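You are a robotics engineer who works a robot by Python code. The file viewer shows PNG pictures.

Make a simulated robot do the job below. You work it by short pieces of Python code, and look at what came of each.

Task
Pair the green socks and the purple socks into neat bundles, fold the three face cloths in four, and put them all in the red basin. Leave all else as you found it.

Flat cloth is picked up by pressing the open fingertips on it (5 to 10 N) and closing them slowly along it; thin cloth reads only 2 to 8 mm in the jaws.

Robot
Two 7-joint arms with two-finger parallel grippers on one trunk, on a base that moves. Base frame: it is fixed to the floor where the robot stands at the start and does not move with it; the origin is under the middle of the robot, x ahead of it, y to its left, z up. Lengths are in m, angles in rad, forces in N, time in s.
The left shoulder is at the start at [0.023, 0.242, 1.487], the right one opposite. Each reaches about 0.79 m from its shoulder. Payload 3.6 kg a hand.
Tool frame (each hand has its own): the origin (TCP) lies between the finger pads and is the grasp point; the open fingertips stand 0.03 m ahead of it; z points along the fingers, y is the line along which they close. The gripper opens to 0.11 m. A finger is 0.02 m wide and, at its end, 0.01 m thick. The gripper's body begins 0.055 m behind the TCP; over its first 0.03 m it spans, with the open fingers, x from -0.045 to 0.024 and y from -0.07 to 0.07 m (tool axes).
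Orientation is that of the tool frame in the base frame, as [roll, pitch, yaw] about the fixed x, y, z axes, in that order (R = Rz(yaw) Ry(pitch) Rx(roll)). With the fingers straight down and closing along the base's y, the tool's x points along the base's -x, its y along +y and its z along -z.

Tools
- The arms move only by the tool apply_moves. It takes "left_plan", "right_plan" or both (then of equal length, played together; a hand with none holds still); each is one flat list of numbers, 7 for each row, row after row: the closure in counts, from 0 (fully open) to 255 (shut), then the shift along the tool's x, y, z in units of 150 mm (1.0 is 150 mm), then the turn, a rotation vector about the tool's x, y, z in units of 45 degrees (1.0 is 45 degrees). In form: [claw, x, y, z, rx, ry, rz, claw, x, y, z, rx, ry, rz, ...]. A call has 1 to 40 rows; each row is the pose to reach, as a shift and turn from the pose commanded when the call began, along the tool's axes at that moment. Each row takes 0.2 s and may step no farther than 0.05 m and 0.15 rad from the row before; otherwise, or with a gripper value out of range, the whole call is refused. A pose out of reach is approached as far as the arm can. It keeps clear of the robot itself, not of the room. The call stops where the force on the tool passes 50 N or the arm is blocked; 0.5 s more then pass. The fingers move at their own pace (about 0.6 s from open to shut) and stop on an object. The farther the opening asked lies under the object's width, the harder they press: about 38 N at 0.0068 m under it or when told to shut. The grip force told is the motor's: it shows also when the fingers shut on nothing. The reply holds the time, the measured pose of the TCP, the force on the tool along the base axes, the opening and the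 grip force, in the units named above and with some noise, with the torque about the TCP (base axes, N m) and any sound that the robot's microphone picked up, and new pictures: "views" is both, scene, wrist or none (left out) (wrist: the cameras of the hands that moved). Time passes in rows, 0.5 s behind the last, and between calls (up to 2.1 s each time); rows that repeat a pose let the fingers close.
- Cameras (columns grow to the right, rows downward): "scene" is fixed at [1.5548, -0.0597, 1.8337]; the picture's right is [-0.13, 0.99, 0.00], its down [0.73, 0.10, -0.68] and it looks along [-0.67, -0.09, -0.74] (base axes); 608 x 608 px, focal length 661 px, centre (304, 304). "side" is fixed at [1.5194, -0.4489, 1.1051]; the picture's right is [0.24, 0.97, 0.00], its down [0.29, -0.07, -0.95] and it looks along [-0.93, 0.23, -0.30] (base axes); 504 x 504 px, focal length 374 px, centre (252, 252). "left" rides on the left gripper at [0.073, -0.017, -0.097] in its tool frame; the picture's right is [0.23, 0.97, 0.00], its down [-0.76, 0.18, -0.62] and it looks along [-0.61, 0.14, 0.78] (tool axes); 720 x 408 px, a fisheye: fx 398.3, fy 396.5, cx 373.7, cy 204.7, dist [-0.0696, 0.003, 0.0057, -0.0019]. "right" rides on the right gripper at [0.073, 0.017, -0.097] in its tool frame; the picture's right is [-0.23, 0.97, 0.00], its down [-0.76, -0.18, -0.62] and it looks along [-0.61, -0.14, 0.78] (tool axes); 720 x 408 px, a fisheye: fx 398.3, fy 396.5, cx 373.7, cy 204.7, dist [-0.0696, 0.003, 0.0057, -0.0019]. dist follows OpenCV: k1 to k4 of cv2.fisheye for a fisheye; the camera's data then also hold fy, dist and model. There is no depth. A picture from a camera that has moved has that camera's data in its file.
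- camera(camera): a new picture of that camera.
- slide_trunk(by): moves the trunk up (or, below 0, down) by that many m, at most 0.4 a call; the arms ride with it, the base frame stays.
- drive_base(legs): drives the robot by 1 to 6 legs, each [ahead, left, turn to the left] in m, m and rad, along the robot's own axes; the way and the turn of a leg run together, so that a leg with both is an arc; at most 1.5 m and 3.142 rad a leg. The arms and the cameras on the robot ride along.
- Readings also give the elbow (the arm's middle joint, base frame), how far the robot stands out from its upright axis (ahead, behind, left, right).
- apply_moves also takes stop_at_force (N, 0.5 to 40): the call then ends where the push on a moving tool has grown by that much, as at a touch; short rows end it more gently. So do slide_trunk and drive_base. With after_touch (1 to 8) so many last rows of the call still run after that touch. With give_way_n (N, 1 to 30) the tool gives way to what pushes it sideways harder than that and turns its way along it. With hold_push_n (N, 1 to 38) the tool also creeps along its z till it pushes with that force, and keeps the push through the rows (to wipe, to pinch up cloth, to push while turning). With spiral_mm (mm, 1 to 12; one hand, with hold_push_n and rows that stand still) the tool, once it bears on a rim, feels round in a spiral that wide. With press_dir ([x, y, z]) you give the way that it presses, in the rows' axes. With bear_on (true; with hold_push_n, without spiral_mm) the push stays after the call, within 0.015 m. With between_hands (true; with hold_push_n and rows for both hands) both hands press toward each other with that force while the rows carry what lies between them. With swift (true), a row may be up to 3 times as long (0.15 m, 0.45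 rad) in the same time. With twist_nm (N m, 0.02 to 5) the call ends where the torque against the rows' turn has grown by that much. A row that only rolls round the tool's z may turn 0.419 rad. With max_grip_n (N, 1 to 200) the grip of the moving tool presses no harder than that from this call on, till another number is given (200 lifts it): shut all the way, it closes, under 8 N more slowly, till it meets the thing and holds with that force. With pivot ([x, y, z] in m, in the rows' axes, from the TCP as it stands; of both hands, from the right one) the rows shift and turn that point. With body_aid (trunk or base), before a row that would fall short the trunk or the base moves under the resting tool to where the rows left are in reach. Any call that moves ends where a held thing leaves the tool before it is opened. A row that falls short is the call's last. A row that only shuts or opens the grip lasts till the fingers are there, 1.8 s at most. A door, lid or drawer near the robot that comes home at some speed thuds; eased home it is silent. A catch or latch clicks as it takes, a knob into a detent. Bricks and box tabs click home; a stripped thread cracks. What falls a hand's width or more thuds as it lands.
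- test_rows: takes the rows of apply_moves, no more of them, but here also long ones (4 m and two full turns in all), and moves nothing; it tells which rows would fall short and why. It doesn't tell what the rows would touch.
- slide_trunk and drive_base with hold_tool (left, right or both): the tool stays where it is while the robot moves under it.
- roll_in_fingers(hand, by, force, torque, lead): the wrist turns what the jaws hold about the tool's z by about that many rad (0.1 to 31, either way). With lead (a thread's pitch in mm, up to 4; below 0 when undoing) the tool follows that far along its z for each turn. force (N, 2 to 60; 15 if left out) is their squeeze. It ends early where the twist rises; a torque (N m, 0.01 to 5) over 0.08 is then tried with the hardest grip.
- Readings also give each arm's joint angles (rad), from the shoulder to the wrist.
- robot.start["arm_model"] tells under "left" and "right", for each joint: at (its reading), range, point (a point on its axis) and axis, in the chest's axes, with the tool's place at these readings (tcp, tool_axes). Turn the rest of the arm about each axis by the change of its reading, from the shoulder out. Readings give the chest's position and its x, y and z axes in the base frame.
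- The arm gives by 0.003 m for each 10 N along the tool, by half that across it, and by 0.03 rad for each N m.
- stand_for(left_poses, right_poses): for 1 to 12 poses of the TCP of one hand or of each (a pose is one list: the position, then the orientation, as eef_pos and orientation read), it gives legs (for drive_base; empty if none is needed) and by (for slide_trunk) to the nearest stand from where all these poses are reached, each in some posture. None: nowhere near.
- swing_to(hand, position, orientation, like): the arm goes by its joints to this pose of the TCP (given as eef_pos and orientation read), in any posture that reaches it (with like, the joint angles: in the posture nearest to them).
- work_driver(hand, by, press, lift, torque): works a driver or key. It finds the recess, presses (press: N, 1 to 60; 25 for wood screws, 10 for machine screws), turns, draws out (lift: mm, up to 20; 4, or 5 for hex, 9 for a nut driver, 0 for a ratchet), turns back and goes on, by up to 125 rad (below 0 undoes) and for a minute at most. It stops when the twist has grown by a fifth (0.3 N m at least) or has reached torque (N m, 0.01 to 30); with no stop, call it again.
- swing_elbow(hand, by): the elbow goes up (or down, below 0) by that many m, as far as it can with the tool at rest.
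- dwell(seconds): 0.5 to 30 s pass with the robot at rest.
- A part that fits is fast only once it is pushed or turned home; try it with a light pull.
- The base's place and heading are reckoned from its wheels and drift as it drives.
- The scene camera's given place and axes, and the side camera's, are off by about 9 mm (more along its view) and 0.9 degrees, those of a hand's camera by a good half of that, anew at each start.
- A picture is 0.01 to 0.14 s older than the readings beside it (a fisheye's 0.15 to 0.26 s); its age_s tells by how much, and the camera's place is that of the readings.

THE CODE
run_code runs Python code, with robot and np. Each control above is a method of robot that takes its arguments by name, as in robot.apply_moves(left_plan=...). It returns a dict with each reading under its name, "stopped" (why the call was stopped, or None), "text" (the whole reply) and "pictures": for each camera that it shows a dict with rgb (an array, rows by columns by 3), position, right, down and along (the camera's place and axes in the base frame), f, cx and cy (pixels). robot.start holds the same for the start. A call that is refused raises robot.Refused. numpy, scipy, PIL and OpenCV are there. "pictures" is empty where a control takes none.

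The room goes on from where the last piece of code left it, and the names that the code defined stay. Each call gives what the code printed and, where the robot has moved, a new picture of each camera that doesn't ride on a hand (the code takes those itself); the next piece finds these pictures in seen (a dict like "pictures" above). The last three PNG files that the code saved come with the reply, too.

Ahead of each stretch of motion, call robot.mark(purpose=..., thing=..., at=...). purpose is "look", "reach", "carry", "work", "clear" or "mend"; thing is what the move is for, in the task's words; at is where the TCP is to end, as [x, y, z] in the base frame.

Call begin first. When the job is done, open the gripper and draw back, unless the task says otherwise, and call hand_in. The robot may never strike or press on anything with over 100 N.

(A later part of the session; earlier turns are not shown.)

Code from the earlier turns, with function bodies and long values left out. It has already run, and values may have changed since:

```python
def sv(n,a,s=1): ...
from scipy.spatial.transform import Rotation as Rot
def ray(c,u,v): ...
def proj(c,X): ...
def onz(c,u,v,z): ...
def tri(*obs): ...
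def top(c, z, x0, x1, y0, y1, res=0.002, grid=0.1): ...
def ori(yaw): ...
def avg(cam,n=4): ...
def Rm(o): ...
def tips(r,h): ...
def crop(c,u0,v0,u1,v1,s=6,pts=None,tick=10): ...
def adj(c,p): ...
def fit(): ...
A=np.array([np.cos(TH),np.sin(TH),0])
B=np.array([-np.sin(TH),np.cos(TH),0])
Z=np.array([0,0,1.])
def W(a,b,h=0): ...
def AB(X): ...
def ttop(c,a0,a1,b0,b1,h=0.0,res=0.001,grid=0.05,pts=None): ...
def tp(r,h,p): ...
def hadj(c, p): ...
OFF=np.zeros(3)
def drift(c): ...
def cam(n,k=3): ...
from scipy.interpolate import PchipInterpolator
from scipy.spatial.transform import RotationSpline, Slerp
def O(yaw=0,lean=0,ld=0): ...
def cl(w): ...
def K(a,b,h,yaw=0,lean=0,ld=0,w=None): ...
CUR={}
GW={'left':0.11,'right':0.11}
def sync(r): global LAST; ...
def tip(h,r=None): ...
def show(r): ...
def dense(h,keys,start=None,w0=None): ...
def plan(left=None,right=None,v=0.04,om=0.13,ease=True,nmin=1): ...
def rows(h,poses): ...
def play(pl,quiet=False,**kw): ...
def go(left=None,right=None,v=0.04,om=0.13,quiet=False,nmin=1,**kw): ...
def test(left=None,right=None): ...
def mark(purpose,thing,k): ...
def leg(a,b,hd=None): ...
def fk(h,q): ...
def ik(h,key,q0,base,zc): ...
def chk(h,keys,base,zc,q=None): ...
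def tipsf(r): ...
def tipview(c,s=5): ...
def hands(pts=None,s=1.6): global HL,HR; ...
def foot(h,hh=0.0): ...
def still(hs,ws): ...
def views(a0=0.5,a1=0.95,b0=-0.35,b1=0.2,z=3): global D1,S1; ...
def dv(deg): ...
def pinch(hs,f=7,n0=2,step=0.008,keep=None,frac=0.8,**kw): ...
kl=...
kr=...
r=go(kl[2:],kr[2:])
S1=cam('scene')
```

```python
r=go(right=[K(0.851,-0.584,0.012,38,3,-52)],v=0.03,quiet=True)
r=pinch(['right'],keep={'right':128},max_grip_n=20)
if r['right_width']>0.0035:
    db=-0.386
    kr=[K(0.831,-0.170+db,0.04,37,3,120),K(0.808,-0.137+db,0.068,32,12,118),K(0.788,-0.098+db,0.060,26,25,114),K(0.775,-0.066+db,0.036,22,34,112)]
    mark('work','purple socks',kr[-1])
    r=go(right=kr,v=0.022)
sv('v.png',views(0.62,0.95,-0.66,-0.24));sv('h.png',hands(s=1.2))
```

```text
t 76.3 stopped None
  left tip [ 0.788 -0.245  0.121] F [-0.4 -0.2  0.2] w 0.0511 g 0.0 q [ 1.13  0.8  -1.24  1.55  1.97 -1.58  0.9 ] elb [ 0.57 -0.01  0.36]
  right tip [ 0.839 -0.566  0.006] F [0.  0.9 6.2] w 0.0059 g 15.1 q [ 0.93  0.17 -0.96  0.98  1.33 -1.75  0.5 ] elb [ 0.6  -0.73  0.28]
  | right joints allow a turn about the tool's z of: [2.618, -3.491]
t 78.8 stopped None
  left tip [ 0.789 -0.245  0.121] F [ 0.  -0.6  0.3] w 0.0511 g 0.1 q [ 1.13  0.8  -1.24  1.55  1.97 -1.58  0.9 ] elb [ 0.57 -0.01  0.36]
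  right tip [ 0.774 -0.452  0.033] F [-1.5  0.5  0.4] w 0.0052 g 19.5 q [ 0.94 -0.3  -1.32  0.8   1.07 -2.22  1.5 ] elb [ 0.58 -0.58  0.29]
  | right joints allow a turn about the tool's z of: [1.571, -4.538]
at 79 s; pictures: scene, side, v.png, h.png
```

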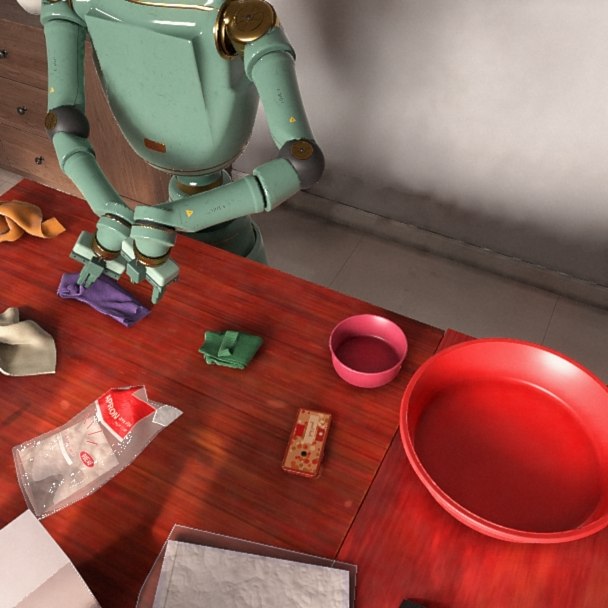

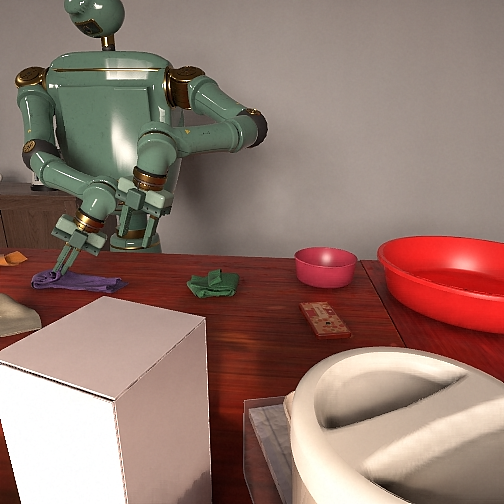

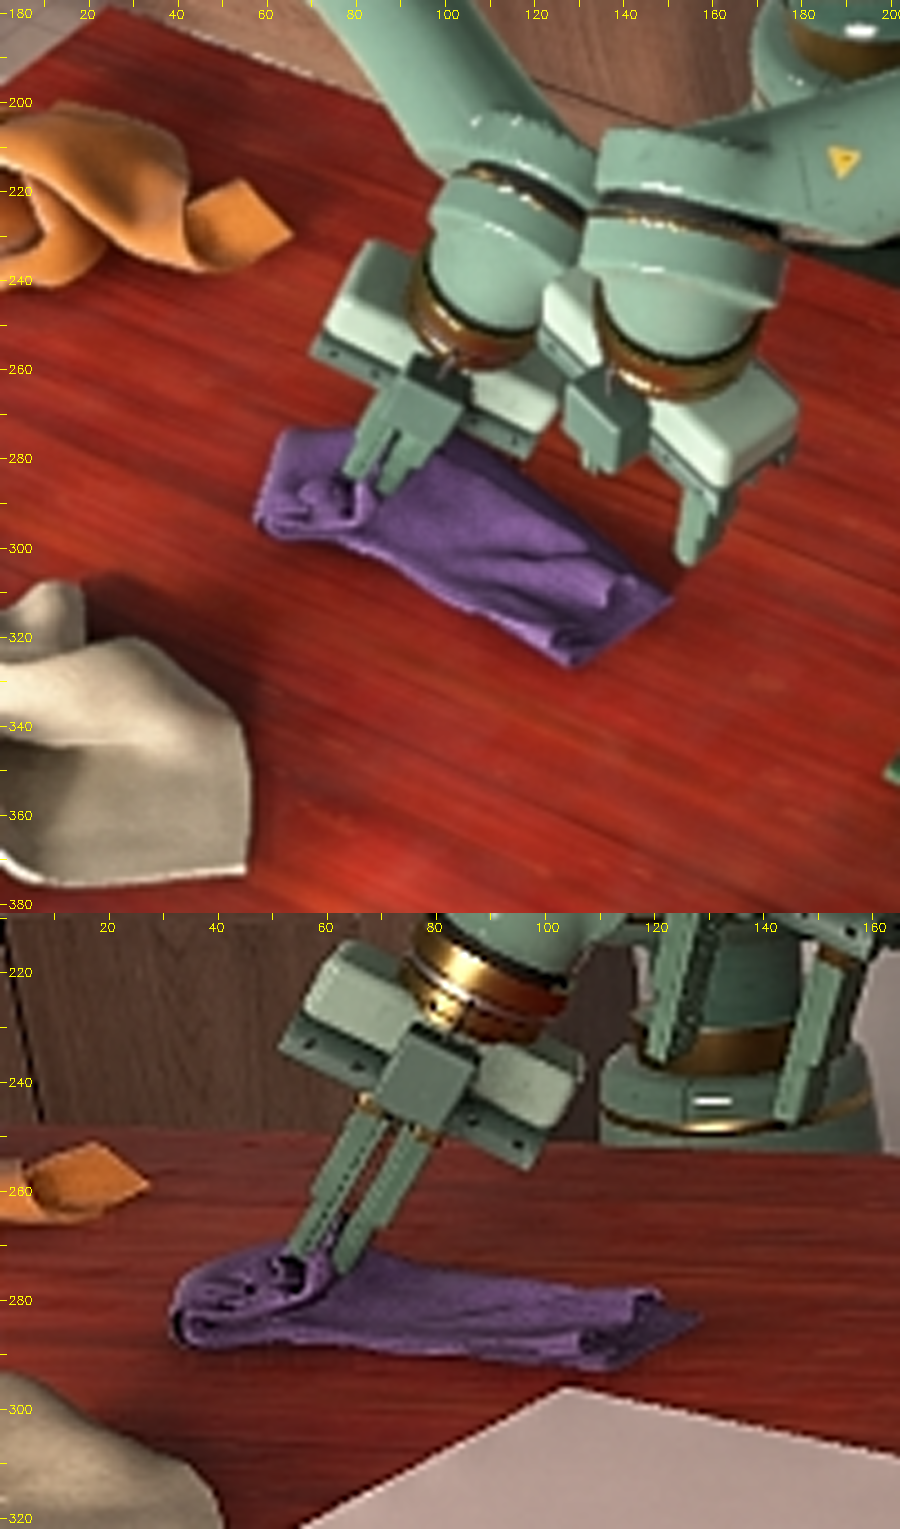

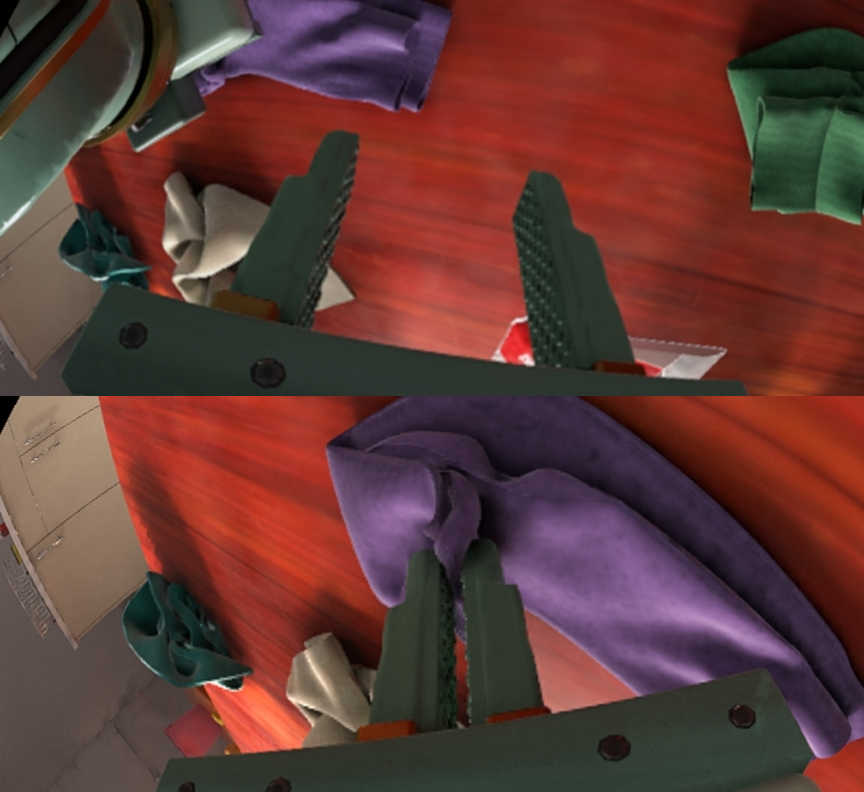

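```python
kr=[K(0.769,-0.050+db,0.028,22,34,112,w=0.035),K(0.762,-0.030+db,0.038,22,30,112,w=0.04),K(0.755,-0.045+db,0.09,25,15,112,w=0.04),K(0.72,-0.58,0.14,15,6,-90),K(0.72,-0.72,0.16,0,0,-90,w=0.06)]
mark('clear','purple socks',kr[-1])
r=go(right=kr[:3],v=0.035,quiet=True)
kl=[K(0.785,-0.27,0.10,-12,14,78),K(0.781,-0.314,0.045,-12,3,78,w=0.054)]
mark('reach','purple socks',K(0.781,-0.314,0.0,-12))
r=go(kl,kr[3:])
sv('h.png',hands(foot('left',0.004),s=1.5))
S1=cam('scene')
sv('t.png',np.hstack([ttop(c,0.66,0.9,-0.58,-0.25,0.012,0.0006,0.02,[AB(p) for p in foot('left')]) for c in(HL,S1)]))
```

```text
t 82.5 stopped None
  left tip [ 0.782 -0.314  0.044] F [-0.2 -0.1  0.7] w 0.054 g 0.0 q [ 1.12  0.51 -1.43  1.48  1.61 -1.61  1.24] elb [ 0.6  -0.09  0.33]
  right tip [ 0.721 -0.721  0.16 ] F [0.  0.4 0.3] w 0.0603 g 0.0 q [ 0.77  0.85 -0.76  2.01  1.94 -2.33  1.72] elb [ 0.52 -0.92  0.32]
  | left joints allow a turn about the tool's z of: [4.189, -1.745]
  | right joints allow a turn about the tool's z of: [1.396, -4.887]
at 83 s; pictures: scene, side, h.png, t.png
```

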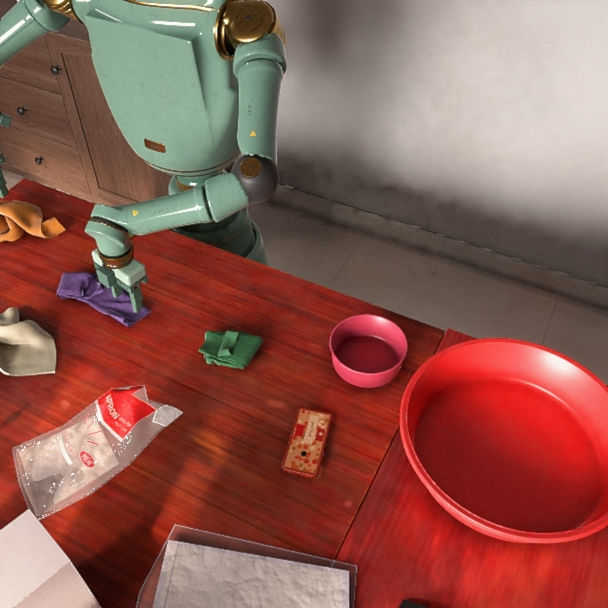

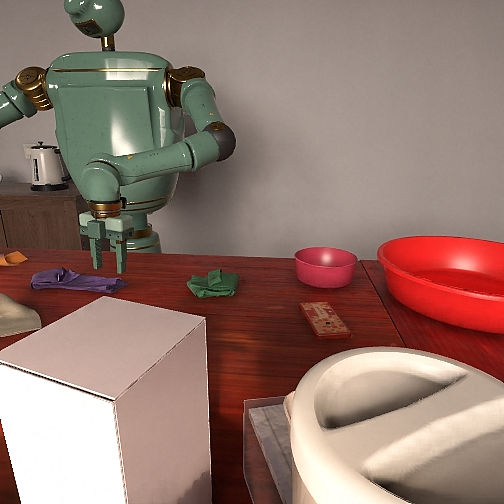

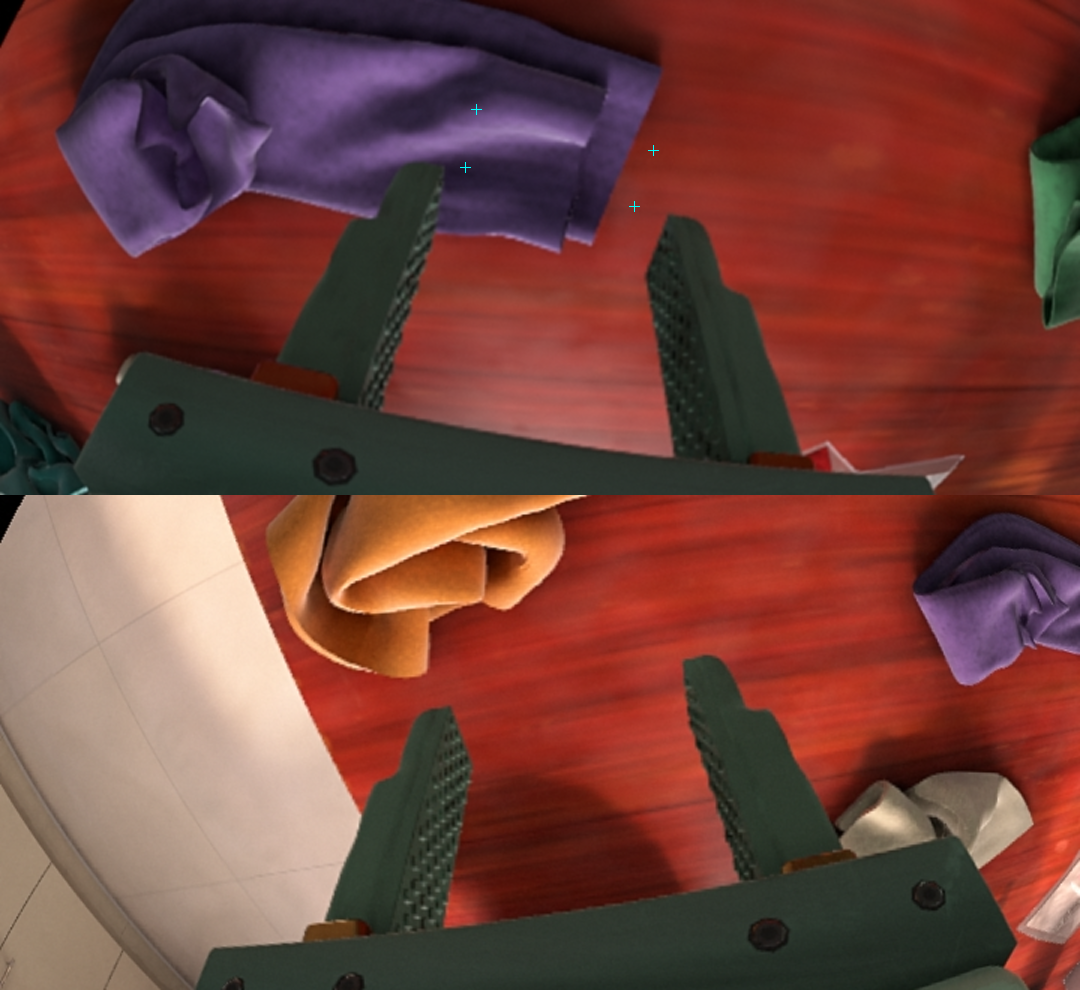

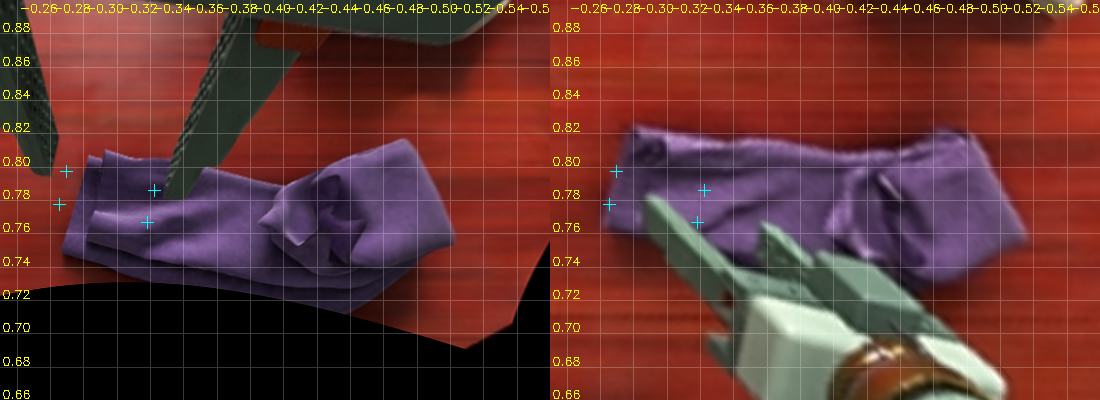

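```python
r=go(left=[K(0.778,-0.312,0.012,-12,3,78,w=0.05)],v=0.03,quiet=True)
r=pinch(['left'],keep={'left':-102},max_grip_n=20)
if r['left_width']>0.004:
    d2=-0.382
    kl=[K(0.773,0.042+d2,0.04,-10,3,-95),K(0.771,0.008+d2,0.07,-4,12,-90),K(0.773,-0.032+d2,0.068,3,22,-87),K(0.776,-0.064+d2,0.048,8,26,-84),K(0.778,-0.078+d2,0.036,9,24,-86)]
    test(kl)
    mark('work','purple socks',kl[-1])
    r=go(kl,v=0.022)
sv('v.png',views(0.62,0.95,-0.66,-0.24));sv('h.png',hands(s=1.2))
```

```text
t 85.8 stopped None
  left tip [ 0.774 -0.332  0.001] F [-0.6  0.8  5.3] w 0.0063 g 1.2 q [ 1.05  0.43 -1.45  1.37  1.5  -1.52  1.2 ] elb [ 0.6  -0.11  0.31]
  right tip [ 0.721 -0.721  0.16 ] F [0.  0.4 0.2] w 0.0603 g 0.0 q [ 0.78  0.85 -0.76  2.01  1.94 -2.33  1.72] elb [ 0.52 -0.92  0.32]
  | left joints allow a turn about the tool's z of: [4.189, -1.745]
every row is in reach
t 89.2 stopped None
  left tip [ 0.777 -0.459  0.034] F [ 0.8 -0.3  0.9] w 0.0022 g 19.5 q [ 1.19 -0.32 -1.68  0.6   1.68 -1.94  1.81] elb [ 0.61 -0.34  0.34]
  right tip [ 0.721 -0.721  0.16 ] F [-0.1  0.4  0.1] w 0.0603 g 0.0 q [ 0.78  0.85 -0.76  2.01  1.94 -2.33  1.72] elb [ 0.52 -0.92  0.32]
  | left joints allow a turn about the tool's z of: [4.712, -1.222]
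at 89 s; pictures: scene, side, v.png, h.png
```

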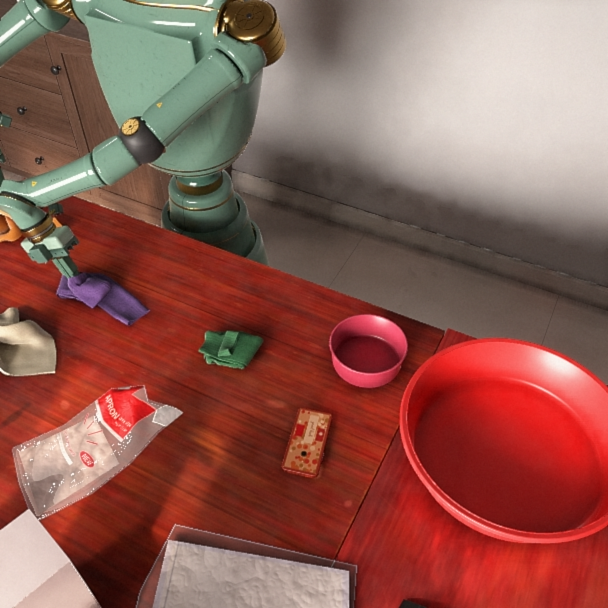

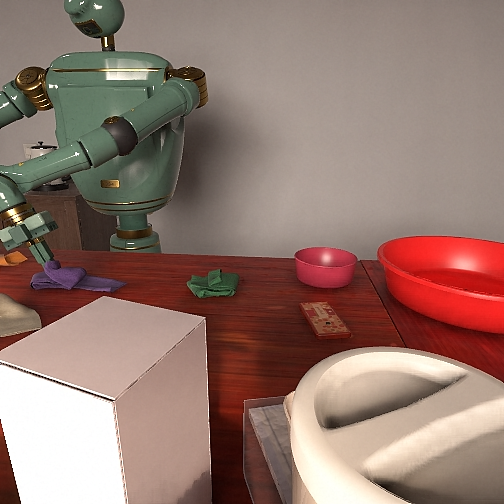

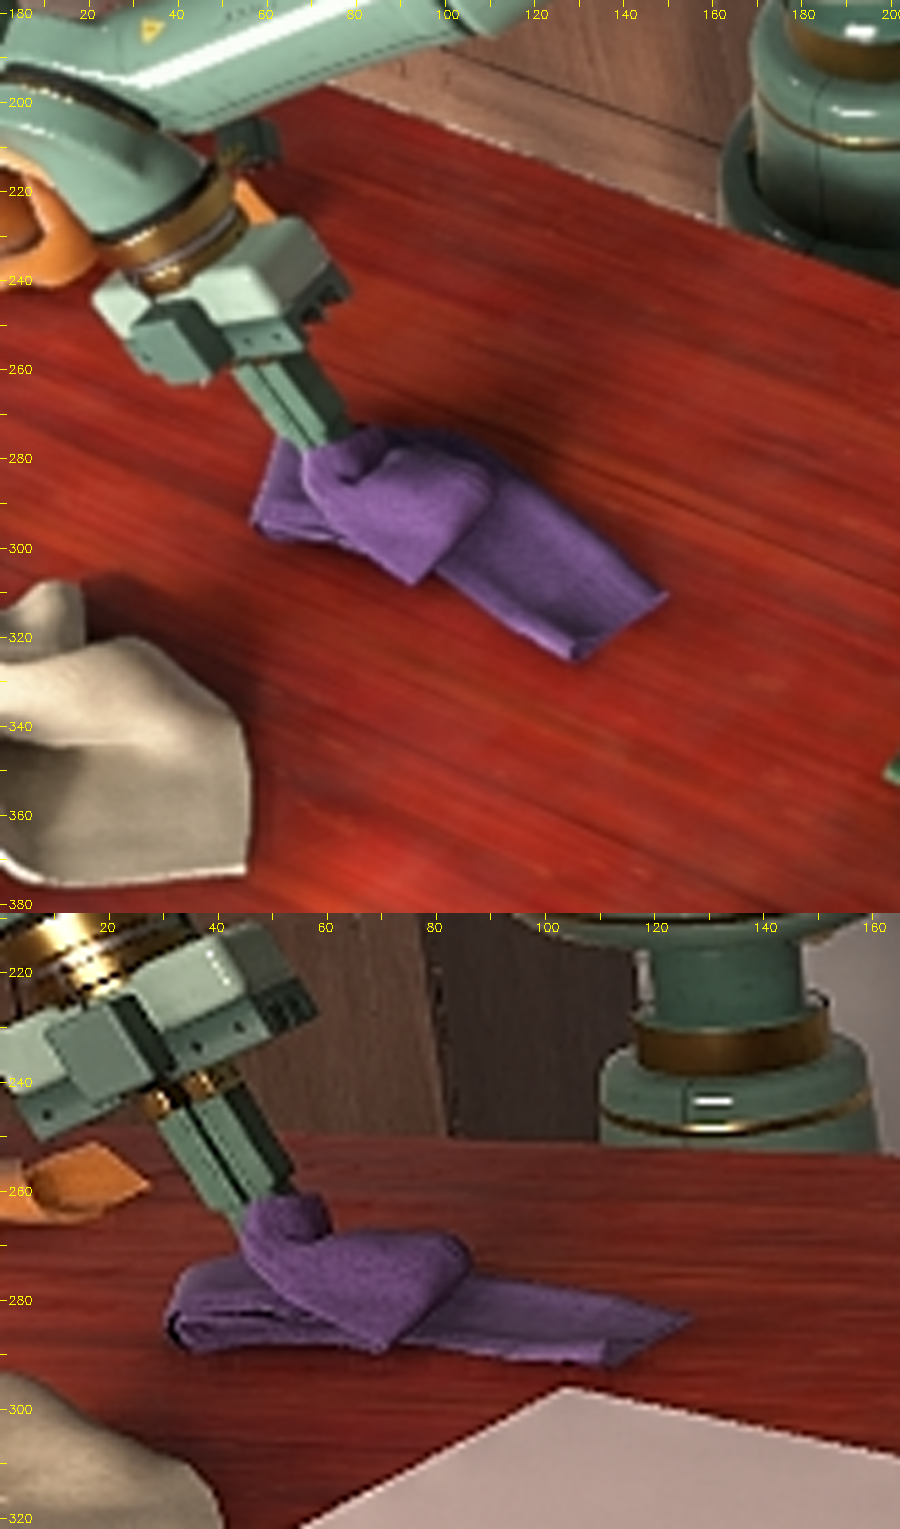

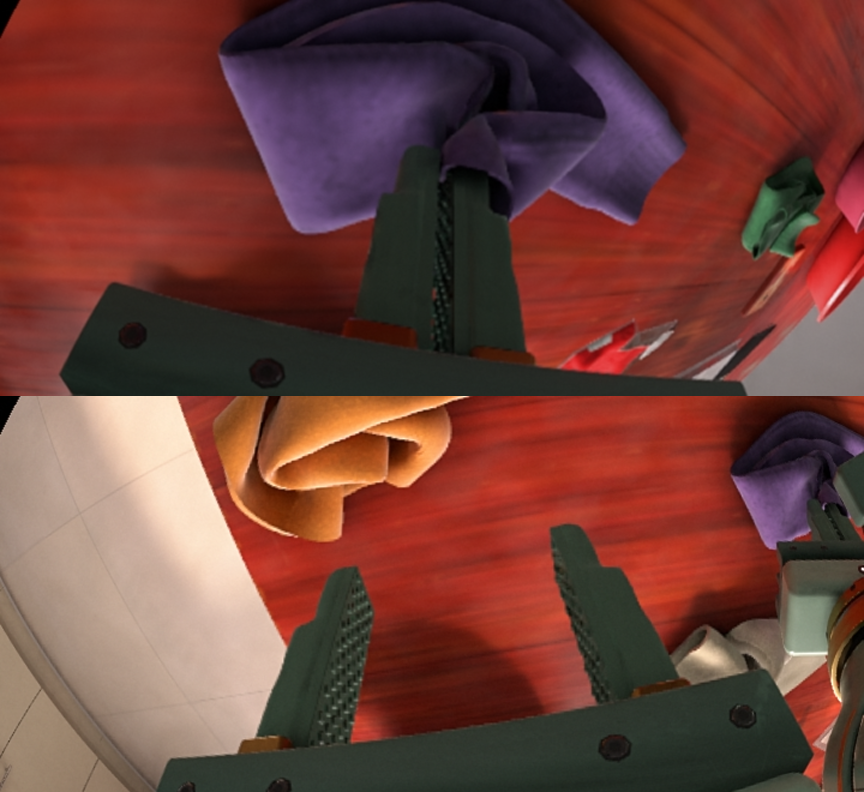

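```python
kl=[K(0.779,-0.470,0.033,9,22,-87,w=0.018),K(0.78,-0.488,0.045,9,18,-88,w=0.018),K(0.78,-0.492,0.08,6,10,-88,w=0.018)]
mark('clear','purple socks',kl[-1])
r=go(kl,v=0.02,quiet=True)
sv('v.png',views(0.62,0.95,-0.66,-0.24));sv('h.png',hands(s=1.2)[:396])
```

```text
at 91 s; pictures: scene, side, v.png, h.png
```

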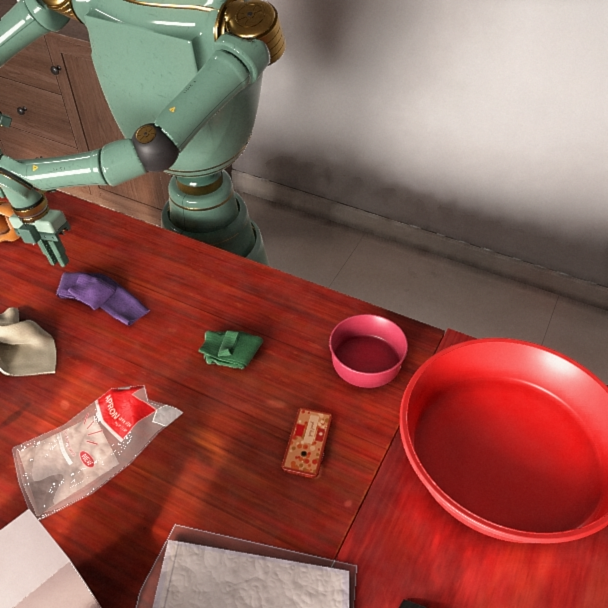

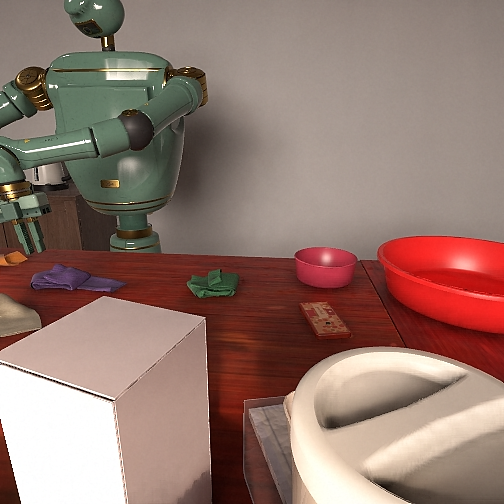

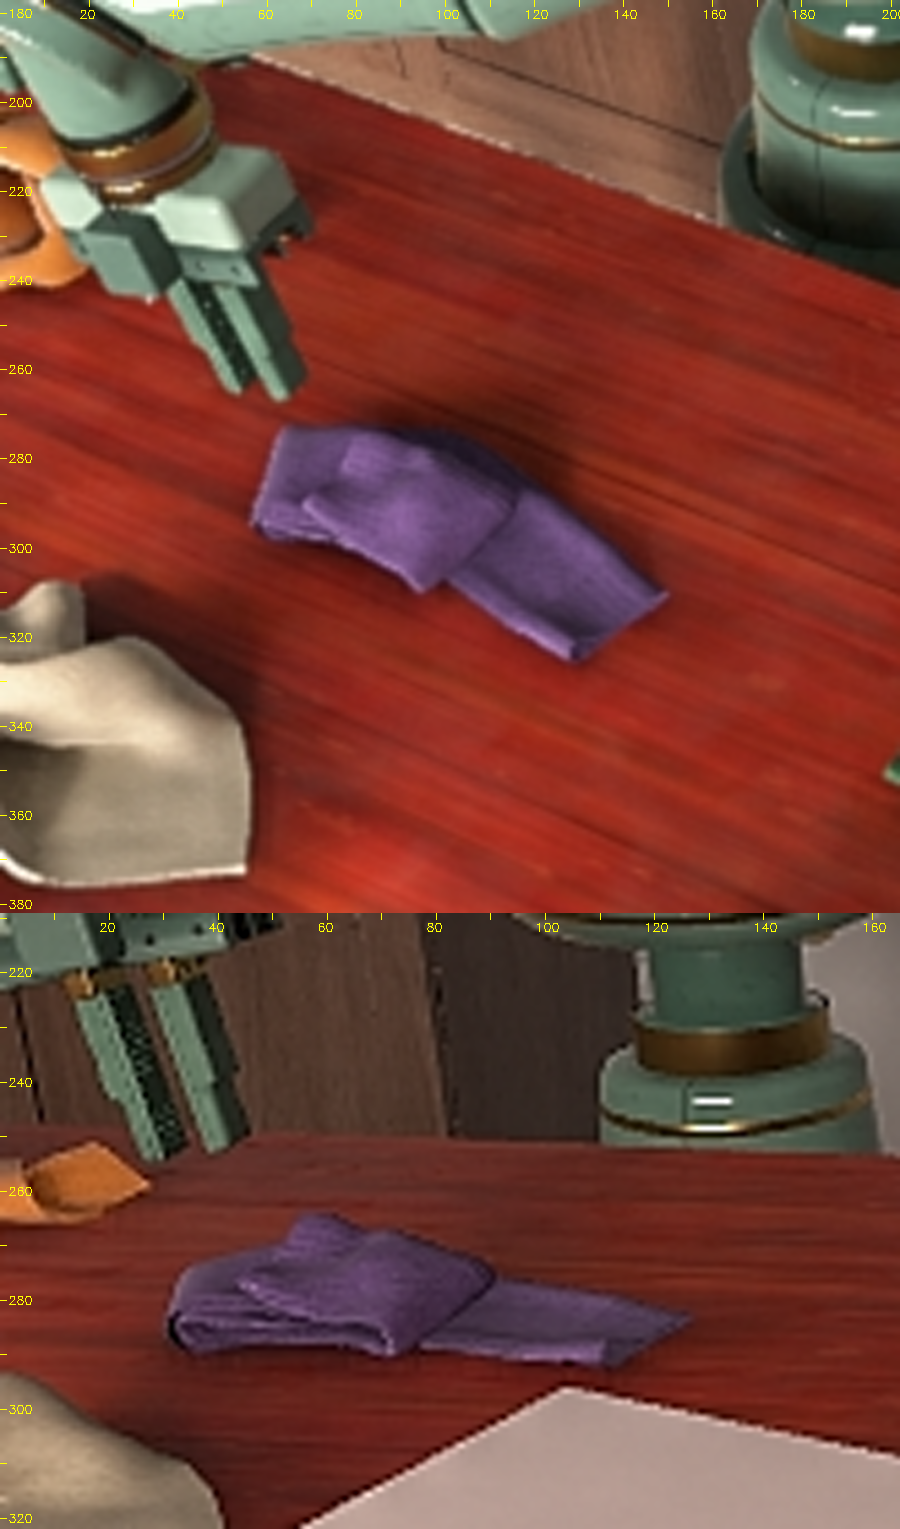

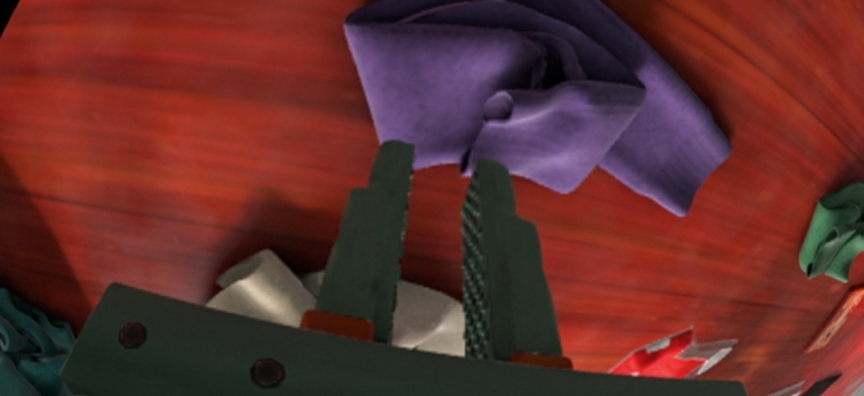

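```python
kl=[K(0.78,-0.42,0.085,0,4,-88,w=0.03),K(0.779,-0.33,0.06,-10,3,78,w=0.046),K(0.778,-0.313,0.008,-12,4,78,w=0.046)]
mark('mend','purple socks',K(0.775,-0.33,0.0,-12))
r=go(kl,quiet=True)
h1=hands(s=1.2)[:396]
r=pinch(['left'],f=8,n0=3,keep={'left':-102},frac=0.6,max_grip_n=20)
sv('h.png',np.vstack([h1,hands(s=1.2)[:396]]))
```

```text
t 94.9 stopped None
  left tip [ 0.775 -0.329 -0.001] F [-0.3 -1.5  8.1] w 0.0037 g 14.5 q [ 1.04  0.45 -1.44  1.37  1.51 -1.48  1.16] elb [ 0.6  -0.1   0.31]
  right tip [ 0.721 -0.721  0.16 ] F [0.  0.4 0.1] w 0.0603 g 0.1 q [ 0.77  0.85 -0.76  2.01  1.94 -2.33  1.72] elb [ 0.52 -0.92  0.32]
  | left joints allow a turn about the tool's z of: [4.014, -1.745]
at 95 s; pictures: scene, side, h.png
```

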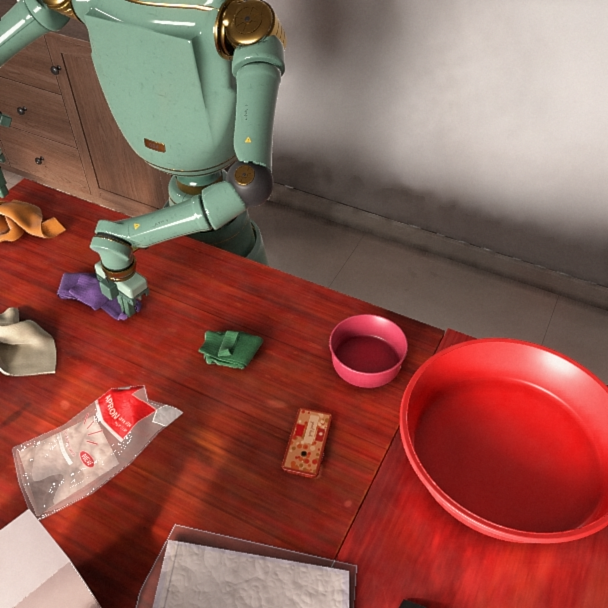

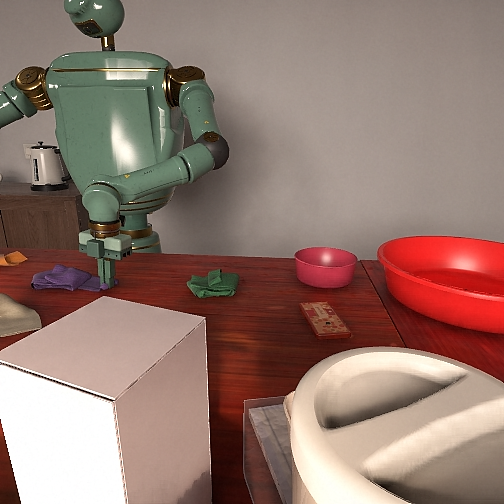

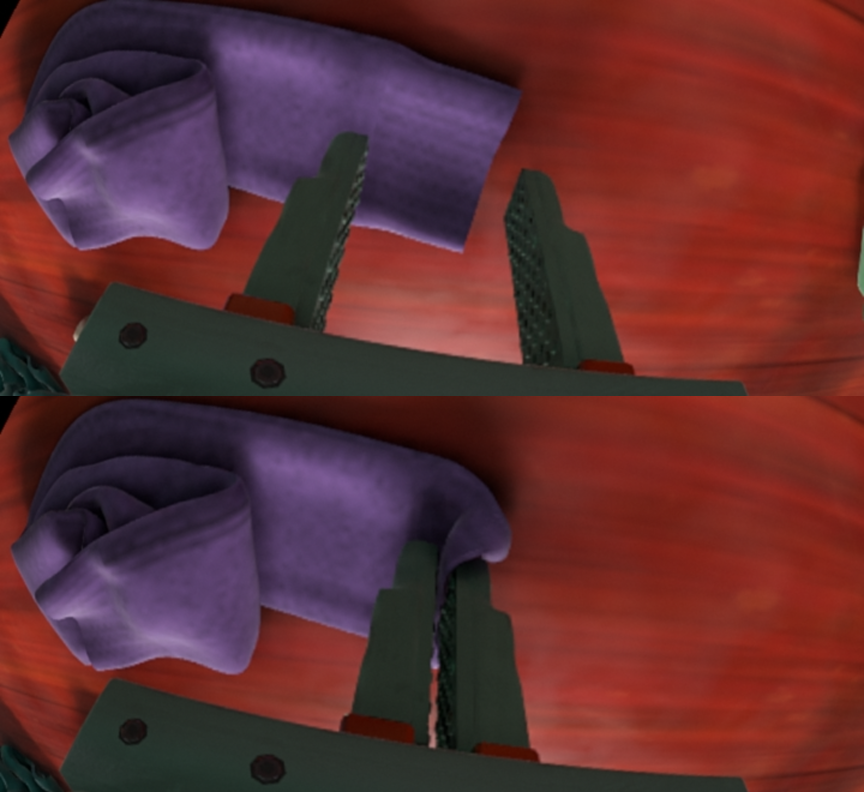

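```python
kl=[K(0.773,-0.338,0.04,-10,3,-95),K(0.770,-0.372,0.07,-4,12,-90),K(0.771,-0.412,0.07,3,22,-87),K(0.773,-0.444,0.054,7,26,-84),K(0.774,-0.458,0.042,8,25,-86)]
mark('work','purple socks',kl[-1])
r=go(kl,v=0.022)
v1=views(0.62,0.95,-0.66,-0.24)
kl=[K(0.775,-0.468,0.040,8,23,-87,w=0.02),K(0.777,-0.490,0.040,8,18,-88,w=0.02),K(0.775,-0.497,0.085,6,8,-88,w=0.03)]
mark('clear','purple socks',kl[-1])
r=go(kl,v=0.02,quiet=True)
sv('v.png',np.hstack([v1,views(0.62,0.95,-0.66,-0.24)]),0.7);sv('h.png',hands(s=1.2))
```

```text
t 97.4 stopped None
  left tip [ 0.773 -0.457  0.038] F [0.5 0.  0.3] w 0.0033 g 19.9 q [ 1.2  -0.31 -1.69  0.63  1.7  -1.98  1.84] elb [ 0.61 -0.34  0.34]
  right tip [ 0.721 -0.721  0.16 ] F [-0.1  0.4 -0.1] w 0.0603 g 0.1 q [ 0.77  0.85 -0.76  2.01  1.94 -2.33  1.72] elb [ 0.52 -0.92  0.32]
  | left joints allow a turn about the tool's z of: [4.712, -1.222]
at 99 s; pictures: scene, side, v.png, h.png
```

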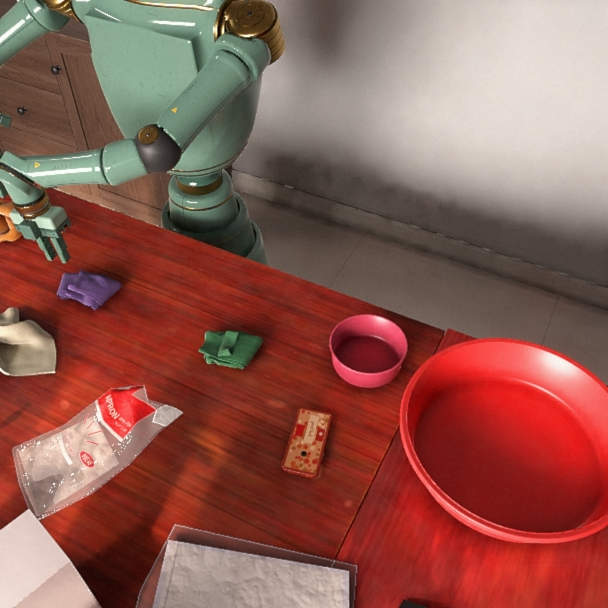

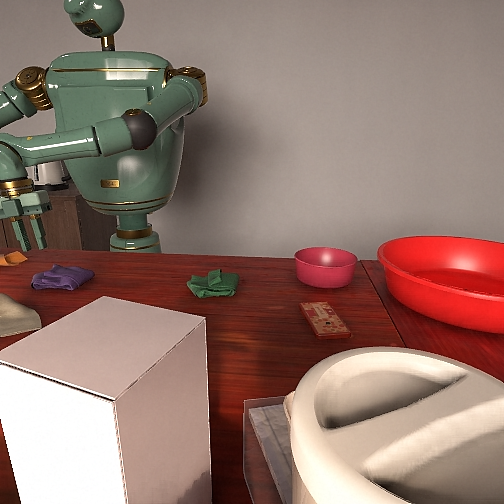

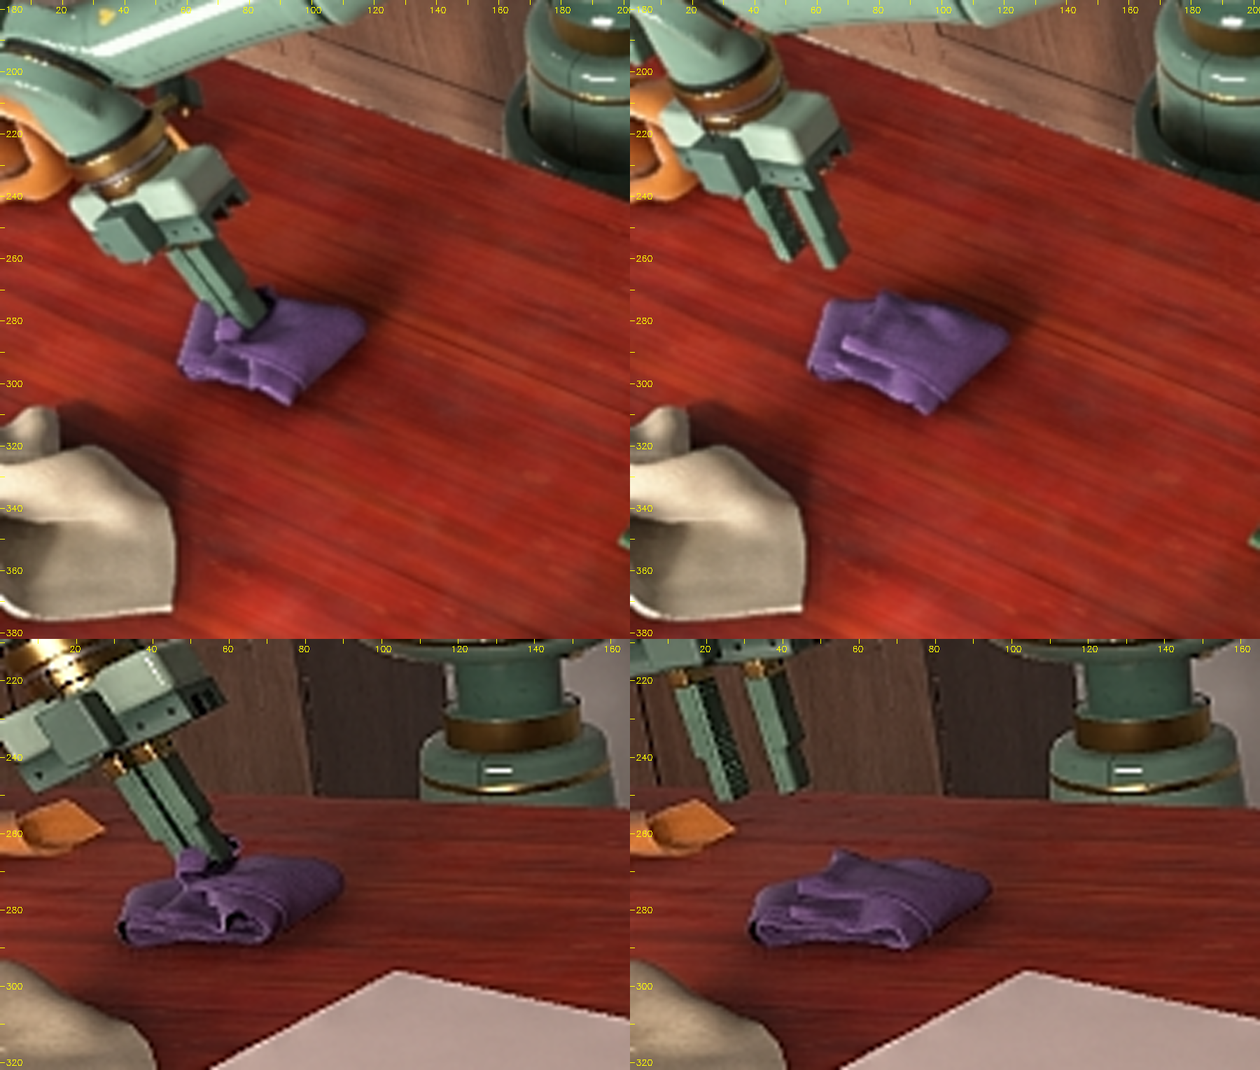

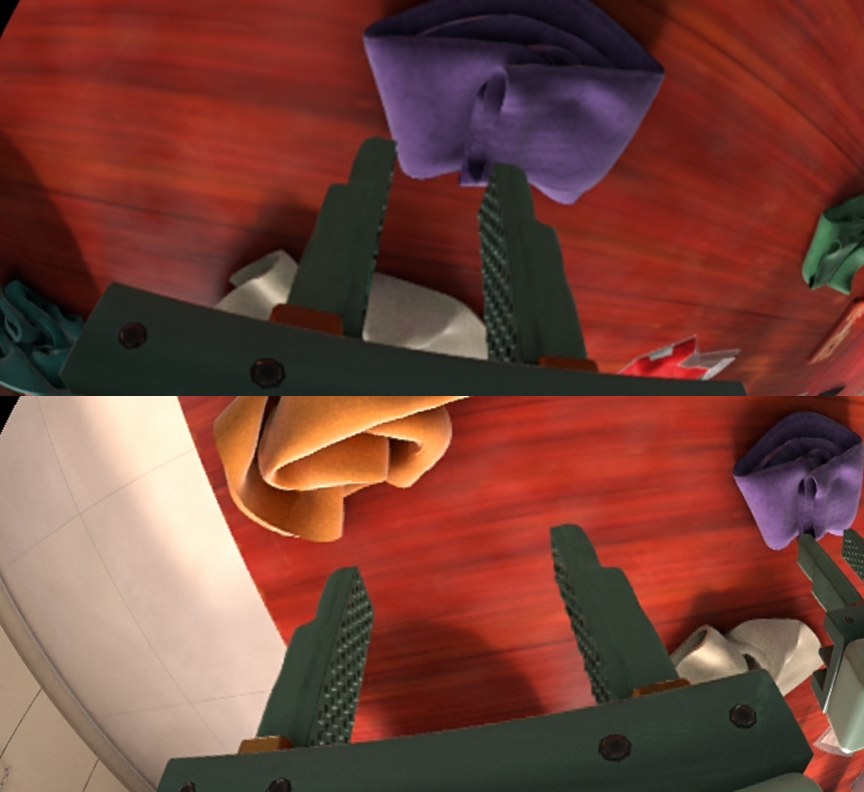

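```python
HRa=cam('right',2)
S1=cam('scene');D1=cam('side')
print(AB(tri((S1,65.5,229.5),(D1,27,258.5))[0]),AB(tri((S1,54.5,217.5),(D1,17,251.5))[0]))
kl=[K(0.74,-0.42,0.13,0,4,90),K(0.68,-0.27,0.18,-20,15,90,w=0.06)]
kr=[K(0.64,-0.67,0.11,0,0,0,w=0.05)]
mark('reach','orange face cloth',K(0.63,-0.66,0.01))
r=go(kl,kr)
sv('h.png',hands(s=1.6))
S1=cam('scene');D1=cam('side')
sv('a.png',np.hstack([crop(S1,0,180,90,260,7),crop(D1,0,230,70,310,7)]))
```

```text
[ 0.6338 -0.6364  0.0102] [ 0.6239 -0.6722  0.0273]
Traceback (most recent call last):
  File "code33", line 8, in <module>
    r=go(kl,kr)
  File "code8", line 92, in go
    def go(left=None,right=None,v=0.04,om=0.13,quiet=False,nmin=1,**kw): return play(plan(left,right,v,om,nmin=nmin),quiet,**kw)
                                                                                     ~~~~^^^^^^^^^^^^^^^^^^^^^^^^^^^
  File "code8", line 65, in plan
    c=d if c is None else np.maximum(c,d)
                          ~~~~~~~~~~^^^^^
ValueError: operands could not be broadcast together with shapes (120,) (60,)
at 99 s; pictures: none, as the robot has not moved
```

```python
def dense(h,keys,start=None,w0=None):
    p0,R0=start or CUR[h];ks=[(p0,R0,GW[h] if w0 is None else w0)]
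    for k in keys: ks.append((k[0],k[1],ks[-1][2] if k[2] is None else k[2]))
    n=len(ks);t=np.linspace(0,n-1,421)
    P=PchipInterpolator(np.arange(n),np.array([[k[0]@A,k[0]@B,k[0][2]] for k in ks]))(t)
    P=P[:,:1]*A+P[:,1:2]*B+P[:,2:]*Z
    Rs=Slerp(np.arange(n),Rot.concatenate([k[1] for k in ks]))(t)
    w=np.interp(t,np.arange(n),[k[2] for k in ks])
    return P,Rs,w
kr=[K(0.635,-0.66,0.11,0,0,0,w=0.05)]
r=go(kl,kr)
sv('h.png',hands(s=1.6))
S1=cam('scene');D1=cam('side')
sv('a.png',np.hstack([crop(S1,0,180,90,260,7),crop(D1,0,230,70,310,7)]))
```

```text
t 101.4 stopped None
  left tip [ 0.681 -0.271  0.18 ] F [ 0.1  0.2 -0.3] w 0.0603 g 0.1 q [ 1.16  1.   -1.27  2.18  1.86 -1.64  1.26] elb [0.53 0.03 0.39]
  right tip [ 0.635 -0.659  0.11 ] F [-0.1  0.2  0.2] w 0.0503 g 0.1 q [ 0.58  0.8  -0.88  2.26  1.7  -2.26  1.93] elb [ 0.49 -0.91  0.28]
  | left joints allow a turn about the tool's z of: [4.363, -1.745]
  | right joints allow a turn about the tool's z of: [1.047, -5.061]
at 101 s; pictures: scene, side, h.png, a.png
```

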